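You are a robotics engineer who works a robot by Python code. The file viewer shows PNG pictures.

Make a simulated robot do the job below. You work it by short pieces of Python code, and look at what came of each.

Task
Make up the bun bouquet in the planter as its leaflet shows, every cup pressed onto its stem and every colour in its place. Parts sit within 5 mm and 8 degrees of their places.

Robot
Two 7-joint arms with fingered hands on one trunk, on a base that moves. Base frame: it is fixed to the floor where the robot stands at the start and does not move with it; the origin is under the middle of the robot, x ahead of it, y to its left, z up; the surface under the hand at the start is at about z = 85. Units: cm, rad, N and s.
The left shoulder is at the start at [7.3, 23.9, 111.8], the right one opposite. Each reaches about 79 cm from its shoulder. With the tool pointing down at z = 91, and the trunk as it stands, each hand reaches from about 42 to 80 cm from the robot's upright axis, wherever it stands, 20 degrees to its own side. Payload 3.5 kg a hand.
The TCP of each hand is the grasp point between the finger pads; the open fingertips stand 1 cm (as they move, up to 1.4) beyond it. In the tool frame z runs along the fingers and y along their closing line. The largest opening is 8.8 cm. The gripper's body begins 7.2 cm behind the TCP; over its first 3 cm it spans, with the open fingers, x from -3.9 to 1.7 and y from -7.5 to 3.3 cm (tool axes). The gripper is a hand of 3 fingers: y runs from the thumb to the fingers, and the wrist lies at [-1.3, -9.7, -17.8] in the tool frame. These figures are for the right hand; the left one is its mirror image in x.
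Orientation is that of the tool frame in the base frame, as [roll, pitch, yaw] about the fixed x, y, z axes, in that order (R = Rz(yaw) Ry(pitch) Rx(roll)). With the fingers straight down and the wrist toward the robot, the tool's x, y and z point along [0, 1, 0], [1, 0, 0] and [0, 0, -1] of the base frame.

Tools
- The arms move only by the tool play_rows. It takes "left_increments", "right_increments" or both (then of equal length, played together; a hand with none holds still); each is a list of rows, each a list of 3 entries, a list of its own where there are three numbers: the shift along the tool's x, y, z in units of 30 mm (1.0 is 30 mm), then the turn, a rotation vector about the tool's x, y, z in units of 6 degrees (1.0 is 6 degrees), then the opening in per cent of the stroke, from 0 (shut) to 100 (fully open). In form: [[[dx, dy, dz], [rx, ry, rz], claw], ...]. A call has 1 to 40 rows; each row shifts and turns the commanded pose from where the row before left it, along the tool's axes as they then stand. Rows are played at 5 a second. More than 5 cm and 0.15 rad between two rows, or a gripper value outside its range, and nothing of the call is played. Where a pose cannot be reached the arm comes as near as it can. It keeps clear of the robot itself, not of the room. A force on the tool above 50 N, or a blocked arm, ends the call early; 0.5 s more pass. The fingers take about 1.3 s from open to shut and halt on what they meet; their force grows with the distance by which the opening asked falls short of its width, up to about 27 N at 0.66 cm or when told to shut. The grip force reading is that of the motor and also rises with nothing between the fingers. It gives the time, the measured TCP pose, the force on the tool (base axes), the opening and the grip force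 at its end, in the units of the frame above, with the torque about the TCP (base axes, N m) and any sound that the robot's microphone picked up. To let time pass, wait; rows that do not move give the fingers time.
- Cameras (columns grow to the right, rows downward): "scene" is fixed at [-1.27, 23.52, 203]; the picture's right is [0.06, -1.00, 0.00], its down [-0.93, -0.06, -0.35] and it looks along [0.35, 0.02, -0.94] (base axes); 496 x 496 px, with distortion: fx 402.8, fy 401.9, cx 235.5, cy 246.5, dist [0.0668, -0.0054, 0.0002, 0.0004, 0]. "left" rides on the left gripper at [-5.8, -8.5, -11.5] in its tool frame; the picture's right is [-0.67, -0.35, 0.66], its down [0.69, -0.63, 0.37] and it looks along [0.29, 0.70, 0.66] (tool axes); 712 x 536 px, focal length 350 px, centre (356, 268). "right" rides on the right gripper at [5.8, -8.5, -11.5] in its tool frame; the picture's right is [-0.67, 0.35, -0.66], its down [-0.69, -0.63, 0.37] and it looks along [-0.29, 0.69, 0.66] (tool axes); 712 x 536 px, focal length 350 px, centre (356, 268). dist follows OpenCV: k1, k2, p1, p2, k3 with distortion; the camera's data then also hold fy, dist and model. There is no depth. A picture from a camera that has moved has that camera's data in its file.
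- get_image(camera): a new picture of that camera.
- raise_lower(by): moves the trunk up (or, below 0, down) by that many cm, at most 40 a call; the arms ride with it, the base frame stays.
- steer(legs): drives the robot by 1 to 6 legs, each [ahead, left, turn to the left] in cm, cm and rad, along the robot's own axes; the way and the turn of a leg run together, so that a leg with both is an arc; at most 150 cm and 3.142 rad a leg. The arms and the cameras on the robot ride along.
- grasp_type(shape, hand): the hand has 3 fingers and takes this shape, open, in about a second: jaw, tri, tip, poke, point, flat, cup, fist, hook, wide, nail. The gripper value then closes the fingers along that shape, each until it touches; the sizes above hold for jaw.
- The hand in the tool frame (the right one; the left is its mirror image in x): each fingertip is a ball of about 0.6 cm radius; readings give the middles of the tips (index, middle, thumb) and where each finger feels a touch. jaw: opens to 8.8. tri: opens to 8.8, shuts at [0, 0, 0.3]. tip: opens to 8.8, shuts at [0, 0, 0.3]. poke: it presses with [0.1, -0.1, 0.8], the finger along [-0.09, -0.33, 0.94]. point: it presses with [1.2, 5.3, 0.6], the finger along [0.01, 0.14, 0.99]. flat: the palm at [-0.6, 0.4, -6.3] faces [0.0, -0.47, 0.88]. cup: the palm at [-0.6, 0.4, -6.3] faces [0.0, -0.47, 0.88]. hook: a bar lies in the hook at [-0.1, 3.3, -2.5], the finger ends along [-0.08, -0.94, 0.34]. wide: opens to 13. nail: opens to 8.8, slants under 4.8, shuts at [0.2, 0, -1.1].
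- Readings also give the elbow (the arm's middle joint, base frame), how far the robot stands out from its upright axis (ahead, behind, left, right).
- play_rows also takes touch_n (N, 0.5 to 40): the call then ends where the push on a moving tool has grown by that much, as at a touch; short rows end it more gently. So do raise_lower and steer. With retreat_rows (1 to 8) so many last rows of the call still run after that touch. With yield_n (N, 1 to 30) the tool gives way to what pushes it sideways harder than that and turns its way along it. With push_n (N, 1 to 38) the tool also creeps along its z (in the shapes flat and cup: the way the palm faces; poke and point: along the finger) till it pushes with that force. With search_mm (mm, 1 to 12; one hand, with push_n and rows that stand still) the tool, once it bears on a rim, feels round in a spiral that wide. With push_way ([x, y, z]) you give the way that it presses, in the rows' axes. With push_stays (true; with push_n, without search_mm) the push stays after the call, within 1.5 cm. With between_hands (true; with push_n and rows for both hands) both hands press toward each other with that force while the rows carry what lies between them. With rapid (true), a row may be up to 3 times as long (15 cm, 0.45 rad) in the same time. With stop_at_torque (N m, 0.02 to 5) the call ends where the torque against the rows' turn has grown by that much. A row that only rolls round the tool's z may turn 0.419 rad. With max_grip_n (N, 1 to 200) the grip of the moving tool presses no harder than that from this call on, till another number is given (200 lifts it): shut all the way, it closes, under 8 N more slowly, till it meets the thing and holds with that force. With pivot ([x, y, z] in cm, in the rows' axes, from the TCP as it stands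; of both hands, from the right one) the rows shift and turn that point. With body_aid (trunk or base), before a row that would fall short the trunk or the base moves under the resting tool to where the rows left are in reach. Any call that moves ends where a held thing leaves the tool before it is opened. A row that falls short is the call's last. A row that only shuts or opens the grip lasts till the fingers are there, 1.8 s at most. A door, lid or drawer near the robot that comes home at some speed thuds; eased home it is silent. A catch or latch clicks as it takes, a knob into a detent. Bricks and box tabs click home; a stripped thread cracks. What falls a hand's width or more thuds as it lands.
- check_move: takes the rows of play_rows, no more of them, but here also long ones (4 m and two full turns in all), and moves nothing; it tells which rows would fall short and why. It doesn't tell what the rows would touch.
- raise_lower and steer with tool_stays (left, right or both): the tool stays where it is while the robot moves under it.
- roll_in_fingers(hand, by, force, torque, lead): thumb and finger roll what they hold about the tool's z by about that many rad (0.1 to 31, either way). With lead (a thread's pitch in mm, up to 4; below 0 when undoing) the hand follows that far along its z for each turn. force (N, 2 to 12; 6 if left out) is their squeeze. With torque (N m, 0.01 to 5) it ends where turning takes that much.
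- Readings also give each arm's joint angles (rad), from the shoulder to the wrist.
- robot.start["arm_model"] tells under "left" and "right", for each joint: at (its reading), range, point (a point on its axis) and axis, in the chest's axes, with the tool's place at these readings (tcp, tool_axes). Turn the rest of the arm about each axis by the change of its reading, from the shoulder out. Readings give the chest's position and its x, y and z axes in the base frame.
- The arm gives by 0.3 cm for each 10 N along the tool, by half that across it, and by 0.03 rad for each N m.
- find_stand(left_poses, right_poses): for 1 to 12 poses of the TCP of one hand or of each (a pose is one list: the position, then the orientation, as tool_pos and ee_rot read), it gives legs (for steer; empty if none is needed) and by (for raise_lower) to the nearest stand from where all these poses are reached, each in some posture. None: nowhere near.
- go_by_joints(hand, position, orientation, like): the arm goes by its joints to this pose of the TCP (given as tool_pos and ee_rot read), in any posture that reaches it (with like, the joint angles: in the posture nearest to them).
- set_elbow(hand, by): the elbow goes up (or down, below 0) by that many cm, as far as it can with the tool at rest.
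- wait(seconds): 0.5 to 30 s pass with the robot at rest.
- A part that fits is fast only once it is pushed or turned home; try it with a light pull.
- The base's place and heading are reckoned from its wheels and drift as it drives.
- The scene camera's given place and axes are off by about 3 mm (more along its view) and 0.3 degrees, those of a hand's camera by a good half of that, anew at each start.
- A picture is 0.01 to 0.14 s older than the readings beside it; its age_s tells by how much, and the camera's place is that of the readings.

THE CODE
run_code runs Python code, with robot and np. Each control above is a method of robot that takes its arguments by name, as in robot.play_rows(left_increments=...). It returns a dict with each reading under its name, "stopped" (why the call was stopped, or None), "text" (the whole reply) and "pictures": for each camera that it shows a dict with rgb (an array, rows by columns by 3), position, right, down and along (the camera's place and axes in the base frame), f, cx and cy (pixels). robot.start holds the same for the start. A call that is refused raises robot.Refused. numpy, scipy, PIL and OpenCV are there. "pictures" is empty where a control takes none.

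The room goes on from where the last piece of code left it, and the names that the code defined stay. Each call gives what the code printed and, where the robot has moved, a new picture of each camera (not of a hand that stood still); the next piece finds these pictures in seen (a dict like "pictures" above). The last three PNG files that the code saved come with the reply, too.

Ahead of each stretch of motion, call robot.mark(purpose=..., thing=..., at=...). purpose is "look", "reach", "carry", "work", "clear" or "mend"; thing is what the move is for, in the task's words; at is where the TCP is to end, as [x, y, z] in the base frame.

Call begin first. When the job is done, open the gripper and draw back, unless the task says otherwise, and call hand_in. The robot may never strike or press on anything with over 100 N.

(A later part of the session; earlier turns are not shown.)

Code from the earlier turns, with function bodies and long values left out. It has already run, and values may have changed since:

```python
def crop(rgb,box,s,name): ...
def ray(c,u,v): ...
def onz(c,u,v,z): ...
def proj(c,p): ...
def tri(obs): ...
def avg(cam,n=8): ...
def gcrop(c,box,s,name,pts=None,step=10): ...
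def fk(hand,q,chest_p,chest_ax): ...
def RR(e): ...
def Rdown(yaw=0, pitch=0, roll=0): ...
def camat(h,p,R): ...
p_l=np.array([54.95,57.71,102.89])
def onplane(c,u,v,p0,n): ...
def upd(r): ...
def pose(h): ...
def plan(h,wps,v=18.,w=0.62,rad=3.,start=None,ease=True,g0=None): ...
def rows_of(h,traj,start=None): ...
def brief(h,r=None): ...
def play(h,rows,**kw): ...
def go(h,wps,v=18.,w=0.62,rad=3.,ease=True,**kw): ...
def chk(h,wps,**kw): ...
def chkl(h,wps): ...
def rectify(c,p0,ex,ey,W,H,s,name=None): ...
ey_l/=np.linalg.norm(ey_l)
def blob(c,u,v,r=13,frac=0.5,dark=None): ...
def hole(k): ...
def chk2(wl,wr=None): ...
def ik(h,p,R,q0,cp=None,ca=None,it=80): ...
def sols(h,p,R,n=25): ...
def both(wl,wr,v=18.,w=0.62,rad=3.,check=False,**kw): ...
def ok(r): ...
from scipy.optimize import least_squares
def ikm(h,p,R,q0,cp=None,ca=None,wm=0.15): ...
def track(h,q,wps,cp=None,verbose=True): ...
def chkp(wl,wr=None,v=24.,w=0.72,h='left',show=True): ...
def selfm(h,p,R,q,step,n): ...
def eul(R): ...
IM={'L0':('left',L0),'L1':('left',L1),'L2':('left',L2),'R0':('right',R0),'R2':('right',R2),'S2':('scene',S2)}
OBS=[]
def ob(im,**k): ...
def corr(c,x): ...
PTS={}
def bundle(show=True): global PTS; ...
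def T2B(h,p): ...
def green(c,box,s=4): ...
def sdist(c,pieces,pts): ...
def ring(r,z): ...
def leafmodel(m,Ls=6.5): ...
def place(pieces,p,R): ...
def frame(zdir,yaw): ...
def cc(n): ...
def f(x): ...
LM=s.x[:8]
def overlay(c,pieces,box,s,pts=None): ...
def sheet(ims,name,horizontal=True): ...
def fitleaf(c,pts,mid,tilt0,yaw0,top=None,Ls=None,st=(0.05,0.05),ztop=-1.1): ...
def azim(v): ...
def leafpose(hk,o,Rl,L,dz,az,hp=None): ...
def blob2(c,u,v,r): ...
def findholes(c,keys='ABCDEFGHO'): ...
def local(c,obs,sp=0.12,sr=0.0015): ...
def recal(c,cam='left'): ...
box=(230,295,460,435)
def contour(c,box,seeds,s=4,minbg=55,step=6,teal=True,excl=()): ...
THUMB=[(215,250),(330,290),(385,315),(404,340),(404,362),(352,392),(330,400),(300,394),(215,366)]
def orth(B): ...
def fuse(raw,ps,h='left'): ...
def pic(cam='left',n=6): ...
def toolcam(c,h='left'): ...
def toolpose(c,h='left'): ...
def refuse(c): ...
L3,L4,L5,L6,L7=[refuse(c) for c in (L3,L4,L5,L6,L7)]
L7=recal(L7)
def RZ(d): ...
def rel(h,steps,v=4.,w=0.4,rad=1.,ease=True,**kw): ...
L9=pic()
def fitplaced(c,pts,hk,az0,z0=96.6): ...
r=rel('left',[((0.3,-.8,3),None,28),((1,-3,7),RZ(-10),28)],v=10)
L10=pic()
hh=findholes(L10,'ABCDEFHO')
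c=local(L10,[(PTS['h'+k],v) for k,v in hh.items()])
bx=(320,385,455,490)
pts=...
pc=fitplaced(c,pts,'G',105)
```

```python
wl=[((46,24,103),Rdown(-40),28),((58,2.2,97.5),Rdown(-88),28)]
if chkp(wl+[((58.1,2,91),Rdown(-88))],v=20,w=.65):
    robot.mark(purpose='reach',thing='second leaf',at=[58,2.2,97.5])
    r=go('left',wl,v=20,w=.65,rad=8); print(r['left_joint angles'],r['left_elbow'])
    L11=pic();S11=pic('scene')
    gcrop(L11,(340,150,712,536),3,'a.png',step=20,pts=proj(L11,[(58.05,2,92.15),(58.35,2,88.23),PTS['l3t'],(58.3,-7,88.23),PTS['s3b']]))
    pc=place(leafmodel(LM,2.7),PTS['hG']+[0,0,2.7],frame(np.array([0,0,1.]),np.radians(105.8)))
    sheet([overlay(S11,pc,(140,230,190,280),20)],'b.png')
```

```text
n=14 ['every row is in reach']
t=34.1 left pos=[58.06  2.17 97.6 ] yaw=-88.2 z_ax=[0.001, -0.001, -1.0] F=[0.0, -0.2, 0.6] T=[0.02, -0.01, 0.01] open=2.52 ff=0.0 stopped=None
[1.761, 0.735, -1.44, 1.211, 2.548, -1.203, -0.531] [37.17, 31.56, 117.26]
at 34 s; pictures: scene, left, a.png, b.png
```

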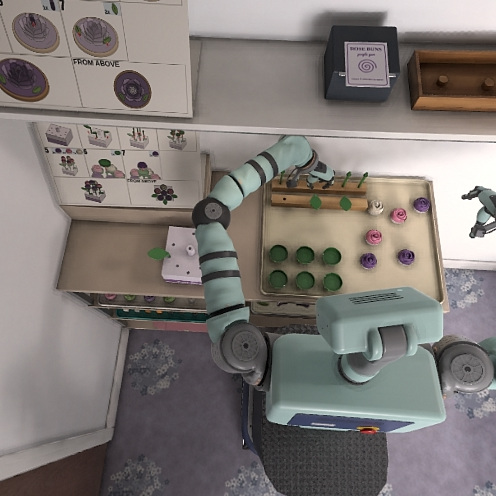

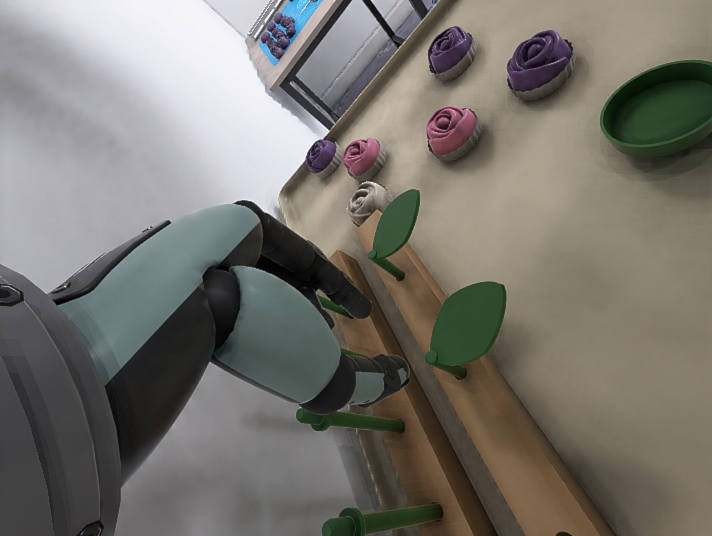

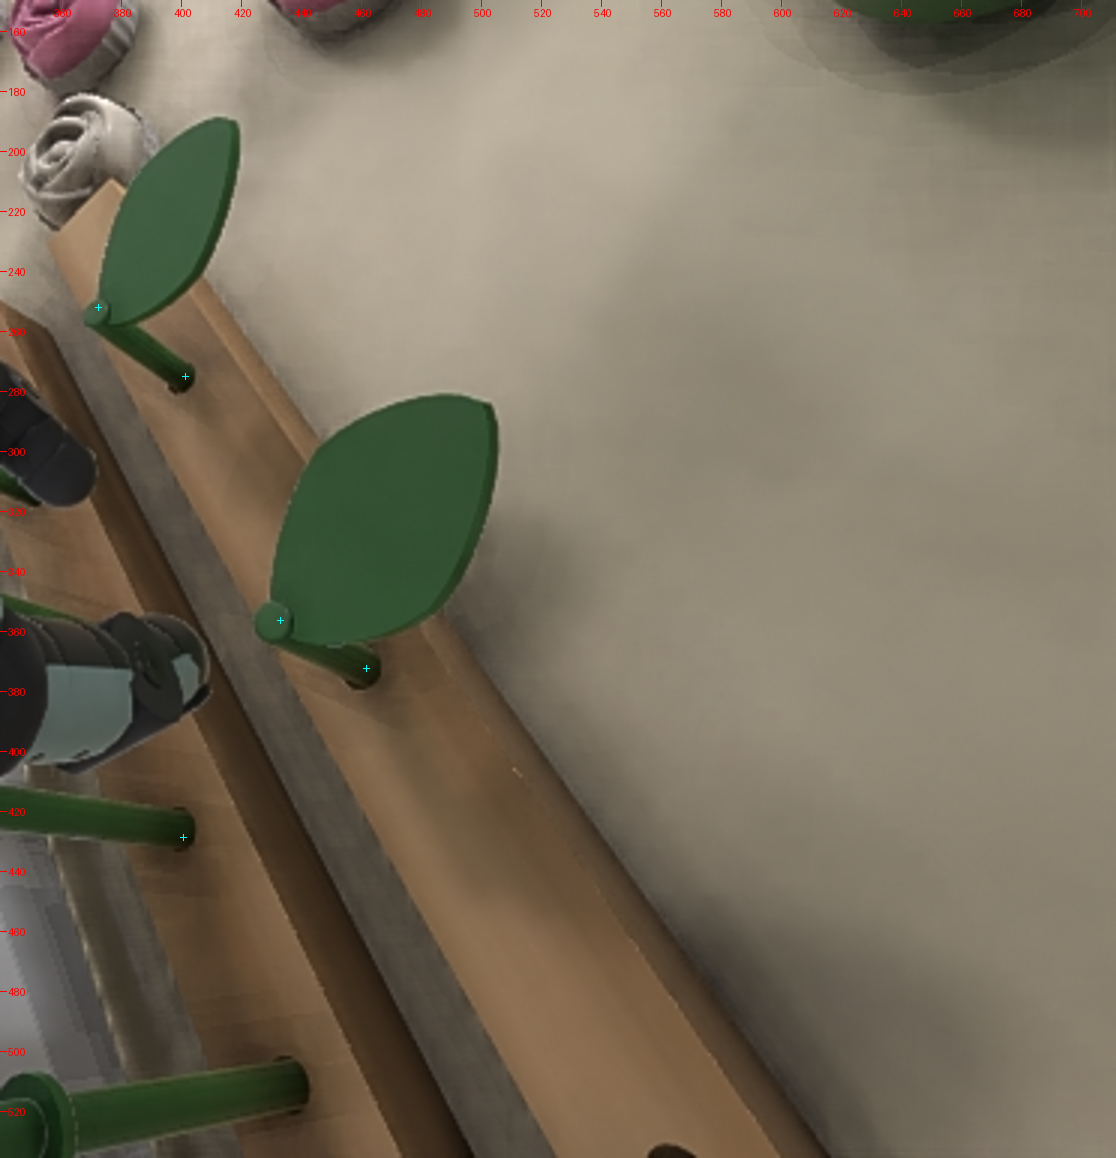

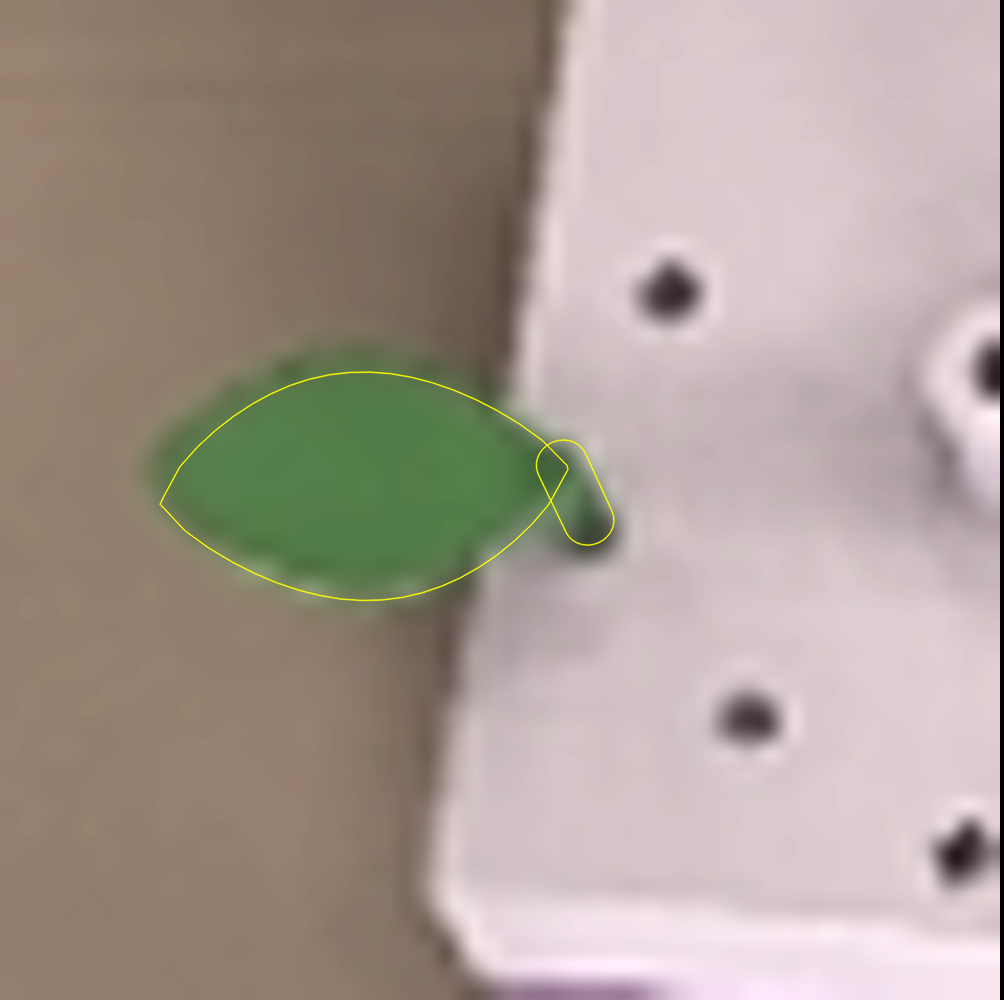

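```python
IM['L11']=('left',L11['raw'])
ob('L11',l2t=(430.3,356.7),l2b=(459.5,372.7),l3t=(371.3,253.7),l3b=(399.3,275.5),s3b=(398.5,426),s2b=(435.5,511.5),r5=(355.5,229.5))
OBS[:]=[o_ for o_ in OBS if not(o_[1]=='r7')]
bundle()
L11=recal(L11)
print(onz(L11,459.5,372.7,88.22),onz(L11,430.3,356.7,92.12),onz(L11,399.3,275.5,88.22),onz(L11,371.3,253.7,92.12))
```

```text
left [ 0.02  0.08 -0.07] [ 0.24  0.22 -0.11]
right [ 0.12 -0.15  0.13] [-0.03  0.08  0.15]
scene [ 0.07  0.09 -0.4 ] [-0.16  0.2   0.14]
L0 rms 0.25 max 0.61 [-0.08  0.   -0.01] [ 0.03 -0.04  0.  ]
L1 rms 0.21 max 0.80 [ 0.01 -0.01 -0.01] [-0.    0.02 -0.03]
L2 rms 0.34 max 0.70 [ 0.   -0.   -0.01] [-0.03 -0.02  0.  ]
R0 rms 0.35 max 1.04 [-0.03 -0.01 -0.01] [ 0.02 -0.06 -0.02]
R2 rms 0.19 max 0.36 [0.04 0.   0.02] [-0.03  0.1   0.04]
S2 rms 0.12 max 0.29 [ 0.  0. -0.] [-0.01  0.01  0.01]
L3 rms 0.36 max 0.60 [-0.    0.03  0.07] [ 0.02  0.02 -0.01]
L6 rms 0.09 max 0.22 [ 0.01  0.01 -0.01] [-0.02  0.01 -0.02]
L7 rms 0.12 max 0.40 [ 0.01 -0.03  0.01] [0.04 0.02 0.04]
L11 rms 0.17 max 0.31 [ 0.01  0.01 -0.01] [-0.01  0.02  0.01]
hA [43.03 38.17 92.8 ]; hB [38.84 32.89 92.8 ]; hC [35.09 32.47 92.8 ]; hD [32.53 35.23 92.8 ]; hE [30.97 38.66 92.8 ]; hF [32.81 41.95 92.8 ]; hG [35.59 44.49 92.8 ]; hH [39.29 43.76 92.8 ]; hO [37.29 38.39 95.81]; l1b [58.44 10.94 88.21]; l1t [58.16 10.94 92.11]; l2t [58.18  1.98 92.11]; l3t [58.11 -6.94 92.17]; pFL [45.25 45.72 92.6 ]; pFR [44.55 30.56 92.73]; pNL [30.07 46.16 92.89]; r1 [62.45 14.87 88.22]; r2 [59.93 14.89 88.19]; r3 [57.06 14.91 88.2 ]; r4 [65.44 14.76 88.21]; r5 [ 59.7  -14.94  88.21]; r6 [ 65.14 -15.02  88.21]; s1b [63.96 12.42 88.21]; s1t [63.91 12.4  96.82]; s2b [63.94  7.42 88.21]; s2t [63.86  7.43 96.8 ]; s3b [63.92  2.45 88.21]; s4b [63.89 -2.53 88.21]; s4t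 [63.78 -2.52 96.9 ]; s5b [63.87 -7.53 88.21]; s5t [63.76 -7.48 96.87]; s6b [ 63.86 -12.47  88.21]; s6t [ 63.76 -12.46  96.9 ]; 
[58.47  2.   88.22] [58.18  1.96 92.12] [58.44 -7.02 88.22] [58.15 -7.   92.12]
at 34 s; pictures: none, as the robot has not moved
```

```python
def goto_true(h,c,wps,**kw):
    """waypoints in the fitted frame; c is the latest picture, whose fitted pose stands for the present one"""
    ps=toolpose(c,h); rows=rows_of(h,plan(h,wps,kw.pop('v',18.),kw.pop('w',.62),kw.pop('rad',3.),start=ps),start=ps)
    extra=kw.pop('extra',[]); 
    if kw.pop('check',True):
        r=robot.check_move(**{h+'_increments':rows[:40]})
        if 'fall short' in r['text']: print('NOT MOVED',r['text']); return None
    return play(h,rows+extra,**kw)
def still(g,n=1): return [[[0,0,0],[0,0,0],g] for _ in range(n)]
Rg=Rdown(-90,0,4.5); pg=np.array([58.27+.03,1.98,91.1])
robot.mark(purpose='reach',thing='second leaf',at=pg.tolist())
r=goto_true('left',L11,[(pg+[-.25,0,3.5],Rg,24),(pg,Rg,20,7)],v=10,extra=still(0),max_grip_n=6)
print(r['left_fingertips'],r.get('left_touch'))
L12=pic()
gcrop(L12,(290,230,500,420),6,'a.png')
```

```text
t=37.6 left pos=[58.14  1.97 91.08] yaw=-90.0 z_ax=[0.077, 0.0, -0.997] F=[-0.5, -0.9, -0.7] T=[0.04, 0.02, -0.02] open=0.47 ff=3.1 stopped=None
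[[-0.16, 0.64, 0.23], [0.7, -0.33, -4.42], [-0.04, -1.06, 0.22]] [[0.0, 0.29, 0.42], None, [-0.09, -0.44, 0.1]]
at 38 s; pictures: scene, left, a.png
```

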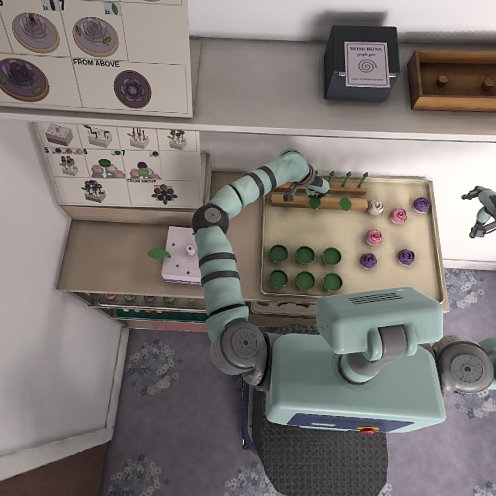

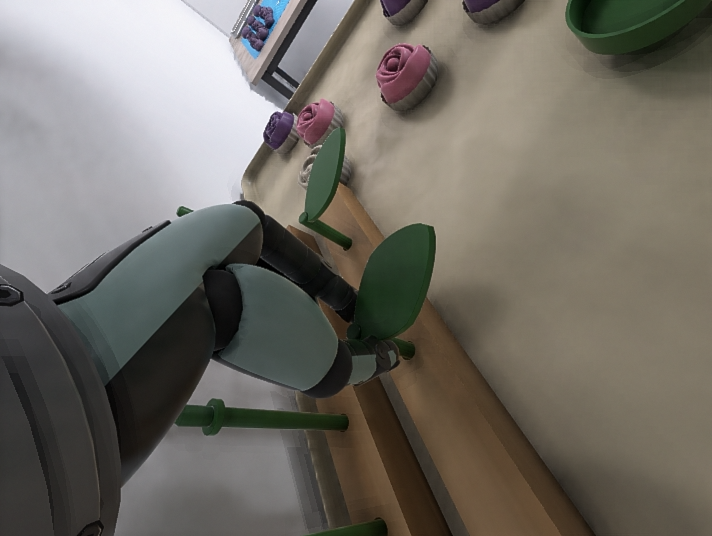

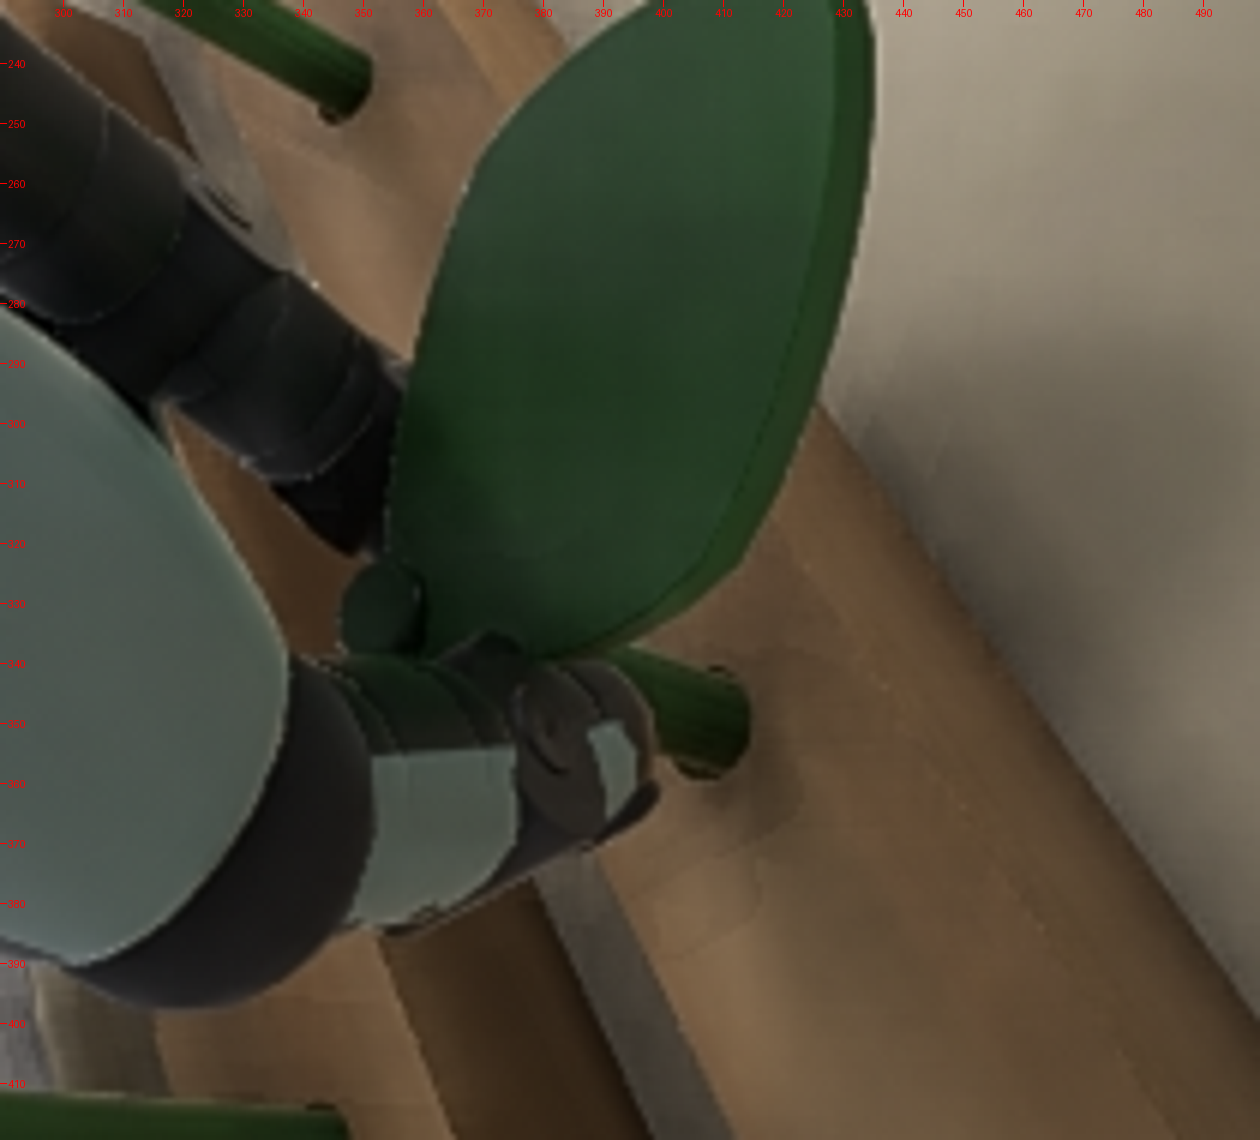

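```python
LL=6.5
def rel_rows(h,steps,**kw):
    p,R=pose(h); return rows_of(h,plan(h,[(p+np.array(s[0],float),R if s[1] is None else s[1]@R)+tuple(s[2:]) for s in steps],**kw))
bx=(335,210,460,375)
def measure_held(c,seeds,excl,bx,mid,yaw0,tilt0=(0,0),top=None,extra=None,Ls=6.5,name='a.png'):
    pts=contour(c,bx,seeds,excl=excl,minbg=40)
    if extra is not None: pts=np.r_[pts,extra]
    o,Rl,L=fitleaf(c,pts,np.array(mid),np.array(tilt0),yaw0,top=None if top is None else np.array(top),Ls=Ls,ztop=-1.0)
    sheet([overlay(toolcam(c),place(leafmodel(LM,L),o,Rl),bx,6,pts)],name); return o,Rl,L
o,Rl,Ls=measure_held(L12,[(400,280)],[[(330,280),(362,280),(362,330),(395,332),(420,335),(420,370),(330,370)]],bx,(-.08,-.15,.25),np.pi,top=(353,330.5))
pE,RE=leafpose('E',o,Rl,Ls,1.0,177.8);print(pE,azim(RE[:,1]),RE[:,2])
p,R=toolpose(L12)
robot.mark(purpose='carry',thing='second leaf',at=pE.tolist())
r=goto_true('left',L12,[(p+[-.35,0,4.6],None,0,9),((50,14,100),None,0),((33,31,100),RE,0),(pE,RE,0,10)],v=18,rad=4,max_grip_n=8)
if r:
    print(r['left_fingertips'],r.get('left_touch'),r['left_joint angles']); L13=pic()
```

```text
top [ 0.01 -0.26 -1.14] tilt [ 1.51 -2.28] yaw 185.1 L 6.50 bottom [-0.16 -0.01  5.35] cost 5.9
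[31.   38.44 99.15] -86.99312618351405 [ 0.02  0.04 -1.  ]
t=42.7 left pos=[30.88 38.43 99.05] yaw=-87.0 z_ax=[0.027, 0.04, -0.999] F=[-0.4, -0.5, 0.3] T=[0.05, -0.02, 0.0] open=0.37 ff=3.5 stopped=None
[[-0.13, 0.73, 0.34], [0.74, -0.11, -4.56], [-0.04, -0.94, 0.23]] [[0.09, 0.27, 0.36], None, [0.02, -0.48, 0.24]] [1.471, 2.197, -1.468, 2.142, 2.873, -1.391, -1.096]
at 43 s; pictures: scene, left, a.png
```

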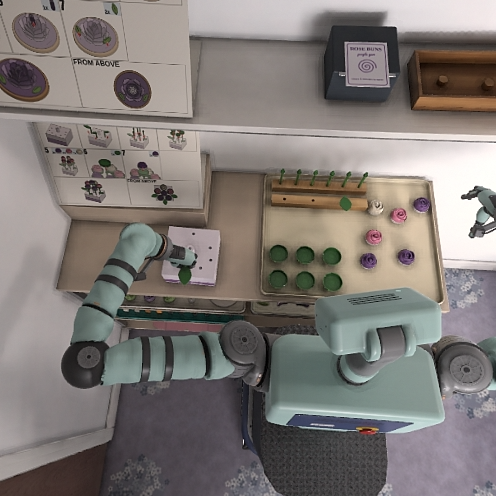

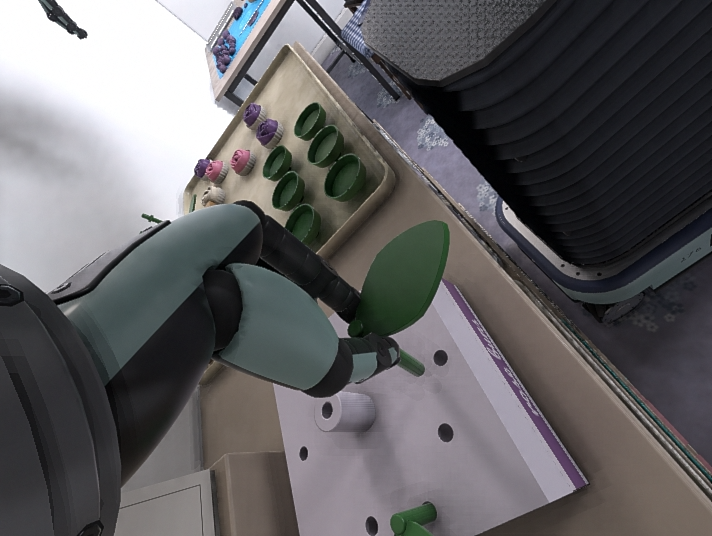

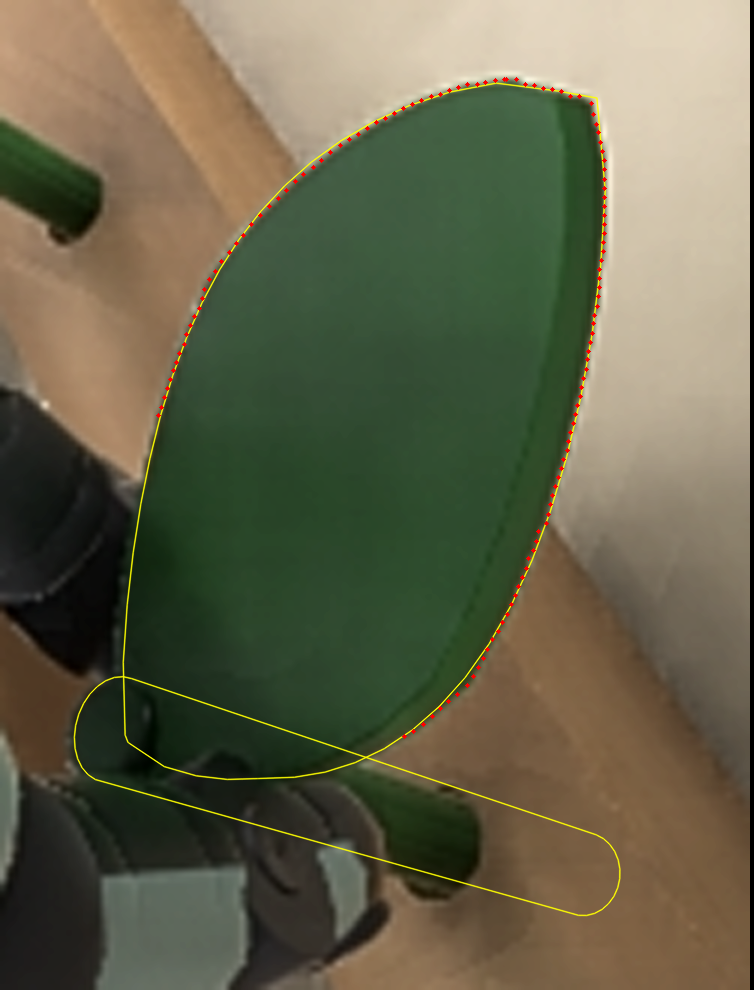

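```python
def fitleaf(c,pts,mid,tilt0,yaw0,top=None,Ls=None,st=(0.2,0.06),ztop=-1.1):
    tc=toolcam(c)
    def mk(x): return x[:3],frame(np.array([x[3],x[4],-1]),x[5]),x[6]
    def f(x):
        o,Rl,L=mk(x); g=o-Rl[:,2]*((mid[2]-o[2])/-Rl[2,2])
        r=[sdist(tc,place(leafmodel(LM,L),o,Rl),pts)/0.7/np.sqrt(max(1,len(pts)/25)),(g-mid)[:2]/.07,[(o[2]-ztop)/.15],(x[3:5]-tilt0)/st,[(L-6.7)/.5 if Ls is None else (L-Ls)/.1]]
        if top is not None: r.append((proj(tc,o)-top)/1.0)
        return np.concatenate(r)
    s=least_squares(f,np.r_[mid[:2],ztop,tilt0,yaw0,6.7 if Ls is None else Ls],loss='soft_l1'); o,Rl,L=mk(s.x)
    print('top',o,'tilt',np.degrees(s.x[3:5]),'yaw %.1f'%np.degrees(s.x[5]),'L %.2f'%L,'bottom',o-Rl[:,2]*L,'cost %.1f'%s.cost)
    return o,Rl,L
bx=(335,210,460,385)
EX2=[[(330,280),(364,280),(364,330),(395,330),(405,340),(405,358),(395,370),(330,370)]]
o,Rl,Ls=measure_held(L13,[(400,280),(412,366)],EX2,bx,(-.03,-.1,.28),np.pi,tilt0=(-.15,0),top=(355,327))
hh=findholes(L13);print(hh);c=local(L13,[(PTS['h'+k],v) for k,v in hh.items()]);p,R=toolpose(c)
print('tip - hole',p+R@(o-Rl[:,2]*Ls)-PTS['hE'],'axis',R@Rl[:,2],'az',azim(R@Rl[:,0]))
pE,RE=leafpose('E',o,Rl,Ls,0.6,177.8);print(pE,azim(RE[:,1]),RE[:,2])
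chkp([(pE,RE,0),(pE-[0,0,4.4],RE,0)],v=8,w=.4)
```

```text
top [-0.07 -0.19 -1.08] tilt [-9.35 -1.67] yaw 179.8 L 6.49 bottom [ 0.98 -0.    5.33] cost 10.2
{'A': array([303.28, 453.05]), 'E': array([440.13, 357.49]), 'F': array([445.25, 432.28]), 'O': array([326.8 , 409.74])}
camera shift [-0.03  0.14  0.09] rot [-0.03 -0.01 -0.  ] res 0.20
tip - hole [1.06 0.17 0.99] axis [-0.19 -0.02  0.98] az -176.86098091312164
[30.86 38.51 98.82] -92.70602618776178 [-0.16  0.04 -0.99]
  n=6 ['every row is in reach']
at 43 s; pictures: scene, a.png
```

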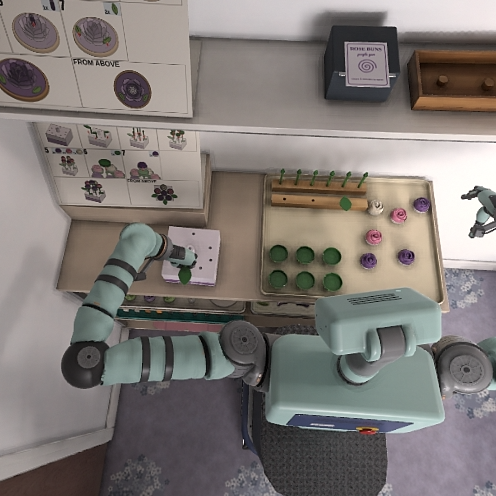

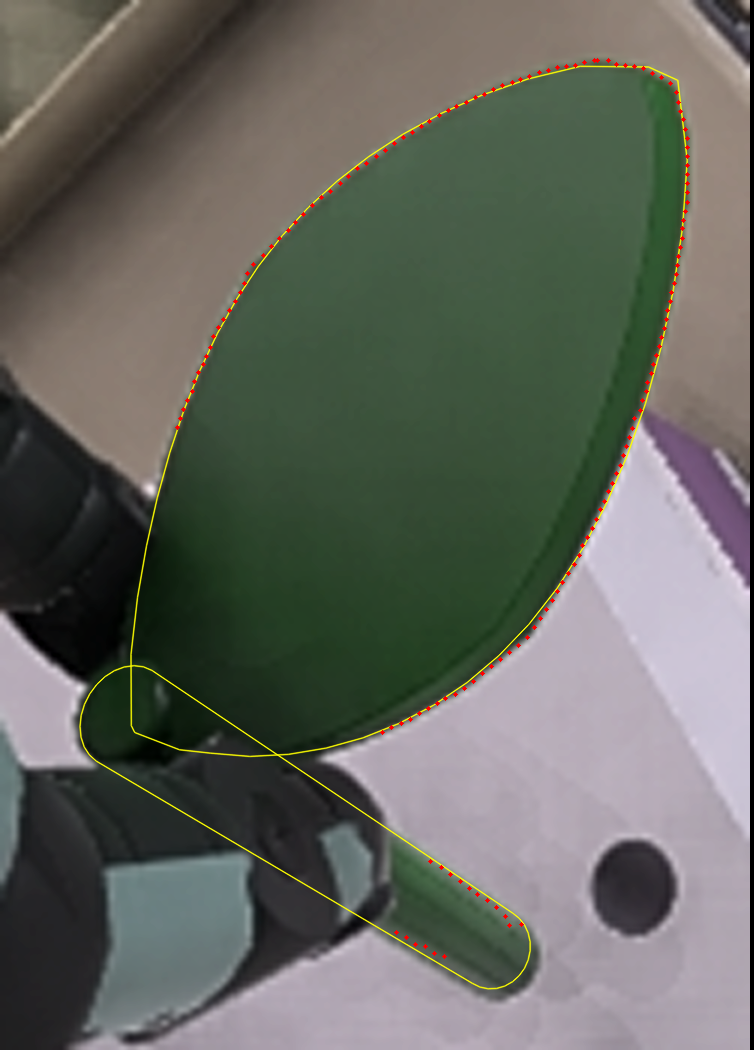

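```python
o,Rl,Ls=measure_held(L13,[(400,280),(412,366)],EX2,bx,(-.03,-.1,.28),np.pi,tilt0=(-.15,0),top=(355,327),extra=[(424.2,369),(423.3,372.5),(421,375),(417.5,376),(414,375)]*2)
tip=p+R@(o-Rl[:,2]*Ls);ax=R@Rl[:,2];print('tip - hole',tip-PTS['hE'],ax,azim(R@Rl[:,0]))
Rn=RZ(-5)@R; axn=Rn@Rl[:,2]; pn=PTS['hE']+axn*0.5-Rn@(o-Rl[:,2]*Ls)
robot.mark(purpose='carry',thing='second leaf',at=pn.tolist())
r=goto_true('left',c,[(pn,Rn,0)],v=4,w=.3)
L14=pic();print(r['left_fingertips'],r.get('left_touch'))
gcrop(L14,(390,330,470,400),14,'b.png',step=5)
```

```text
top [-0.08 -0.22 -1.11] tilt [-9.12 -1.13] yaw 180.0 L 6.55 bottom [ 0.95 -0.09  5.36] cost 10.7
tip - hole [1.03 0.26 0.97] [-0.18 -0.03  0.98] -177.19442875692138
t=43.8 left pos=[29.8  38.21 98.68] yaw=-91.8 z_ax=[0.032, 0.037, -0.999] F=[-0.2, -0.5, -0.4] T=[-0.01, 0.04, 0.02] open=0.37 ff=3.7 stopped=None
[[-0.13, 0.73, 0.34], [0.74, -0.11, -4.56], [-0.04, -0.94, 0.23]] [[0.12, 0.29, 0.31], None, [-0.04, -0.5, 0.16]]
at 44 s; pictures: scene, left, a.png, b.png
```

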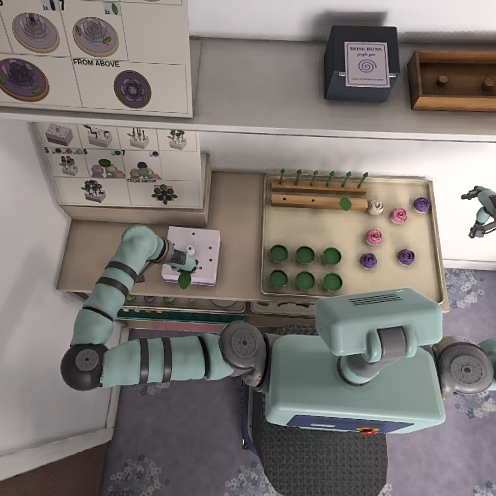

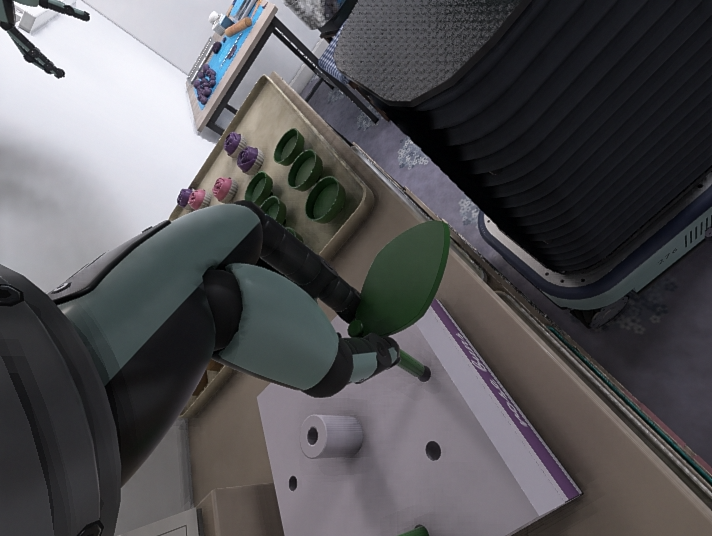

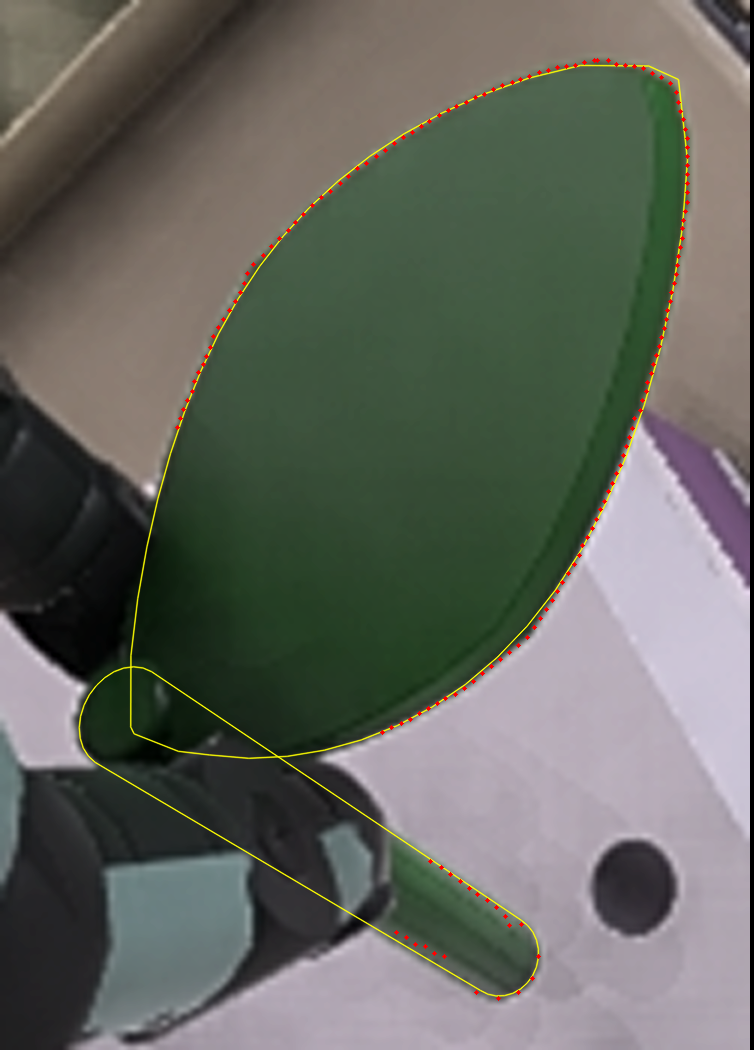

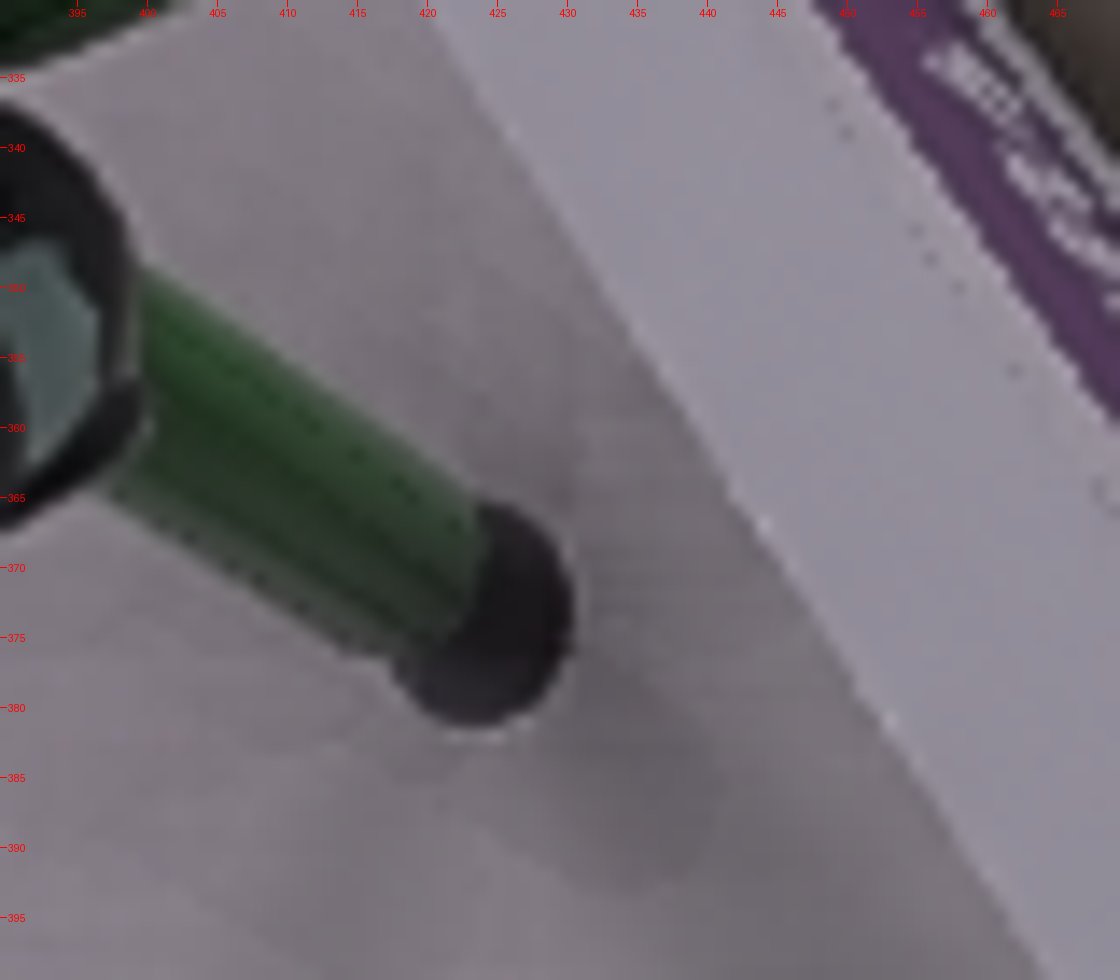

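```python
hh=findholes(L14,'AFO');c=local(L14,[(PTS['h'+k],v) for k,v in hh.items()]+[(PTS['hE'],(423.7,373.3))]);p,R=toolpose(c)
tip=p+R@(o-Rl[:,2]*Ls);ax=R@Rl[:,2];print(tip-PTS['hE'],azim(R@Rl[:,0]))
g=o-Rl[:,2]*1.35
p1=PTS['hE']-ax*.5-R@(o-Rl[:,2]*Ls); p2=PTS['hE']-R@g
robot.mark(purpose='carry',thing='second leaf',at=[p2[0],p2[1],94.3])
r=goto_true('left',c,[(p1,R,0),((p2[0],p2[1],p1[2]-.6),R,0),((p2[0],p2[1],94.3),R,0)],v=2.2,rad=.3,touch_n=3)
L15=pic();print(r['left_fingertips'],r.get('left_touch'))
hh=findholes(L15,'ABDFHO');c=local(L15,[(PTS['h'+k],v) for k,v in hh.items()])
pts=contour(L15,bx,[(400,280)],excl=[[(330,280),(364,280),(364,330),(395,330),(420,340),(420,370),(330,370)]],minbg=40)
pc=fitplaced(c,pts,'E',178,95.5)
sheet([overlay(c,pc,bx,6,pts)],'a.png')
```

```text
camera shift [-0.11  0.08  0.01] rot [-0.02 -0.   -0.01] res 0.17
[-0.11 -0.07  0.52] 177.93334193605747
t=47.1 left pos=[30.85 38.42 94.52] yaw=-91.8 z_ax=[0.03, 0.037, -0.999] F=[-1.4, 0.7, 2.1] T=[-0.01, 0.03, 0.03] open=0.44 ff=5.5 stopped=stopped in row 13 (left hand): the force on the tool changed by as much as was asked; the commanded pose now lies on the row's line, as far along as the tool got
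[[-0.07, 0.62, 0.29], [0.71, -0.17, -4.79], [-0.02, -0.86, 0.16]] [[0.15, 0.35, 0.36], None, [-0.01, -0.65, 0.1]]
camera shift [-0.06  0.08  0.02] rot [-0.04 -0.01 -0.  ] res 0.31
E tilt [-0.59  0.14] az 178.4 height 2.88 cost 4.9
at 47 s; pictures: scene, left, a.png
```

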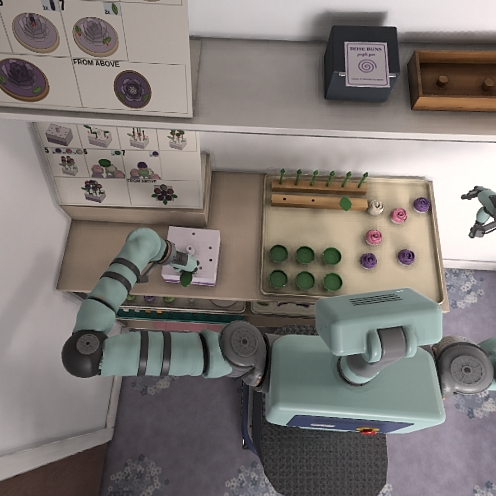

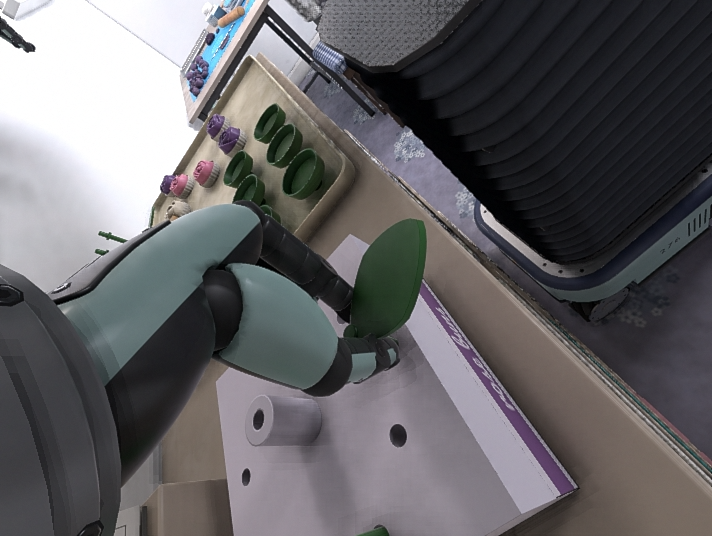

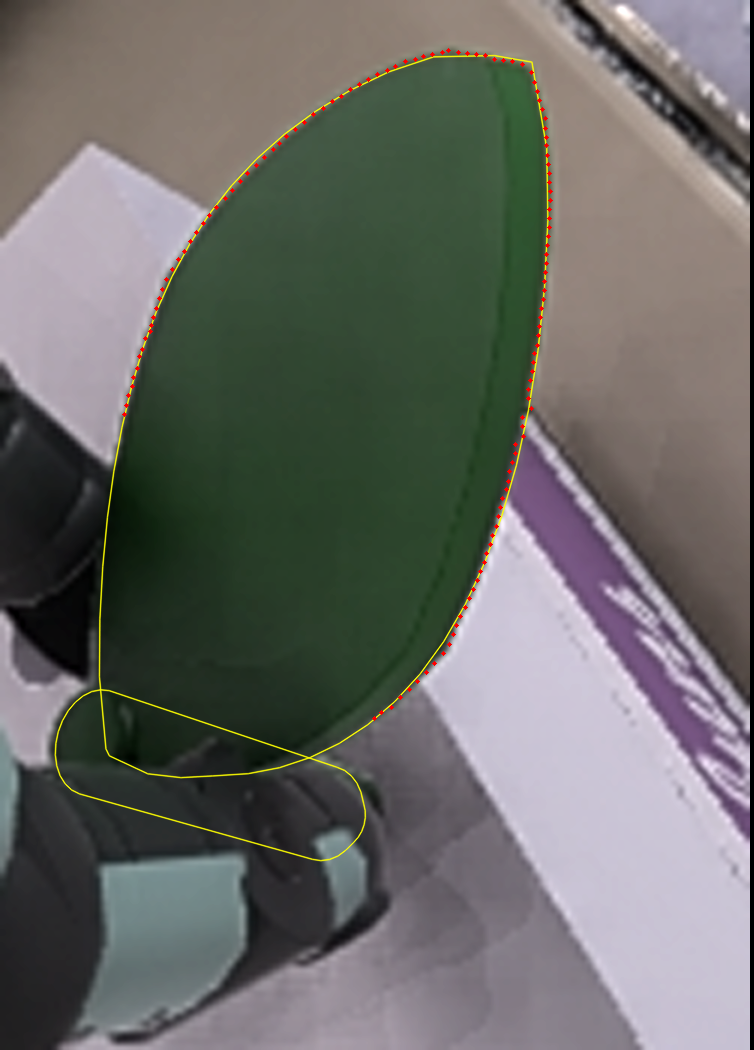

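```python
p,R=toolpose(c)
robot.mark(purpose='clear',thing='second leaf',at=(p+[1,-1,5]).tolist())
r=play('left',still(10)+still(25))
Rg=Rdown(-90,0,2); pg=np.array([58.24+.06,-7.0,91.15])
robot.mark(purpose='reach',thing='third leaf',at=pg.tolist())
r=goto_true('left',c,[(p+[.6,0,4.5],None,25,10),((42,22,100),Rg,25),(pg+[-.2,.3,6.5],Rg,24),(pg,Rg,22,8)],v=20,rad=4)
L16=pic();S16=pic('scene');print(r['left_fingertips'])
gcrop(L16,(290,200,500,400),5,'a.png',pts=proj(L16,[(58.15,-7,92.12),(58.44,-7.02,88.22)]))
def leafat(k,az): return place(leafmodel(LM,2.8),PTS['h'+k]+[0,0,2.8],frame(np.array([0,0,1.]),np.radians(az)))
sheet([overlay(S16,leafat('G',105.8)+leafat('E',177.8),(140,220,240,300),10)],'b.png')
```

```text
t=48.5 left pos=[30.88 38.44 94.54] yaw=-91.8 z_ax=[0.03, 0.037, -0.999] F=[0.3, 0.0, 0.3] T=[-0.02, 0.0, 0.0] open=2.3 ff=0.0 stopped=None
t=54.0 left pos=[58.33 -7.19 91.26] yaw=-90.0 z_ax=[0.034, 0.002, -0.999] F=[0.2, 0.4, 1.3] T=[0.0, 0.0, 0.0] open=2.05 ff=0.1 stopped=None
[[0.01, 1.67, 0.3], [0.75, -0.22, -3.96], [0.01, -1.74, 0.12]]
at 54 s; pictures: scene, left, a.png, b.png
```

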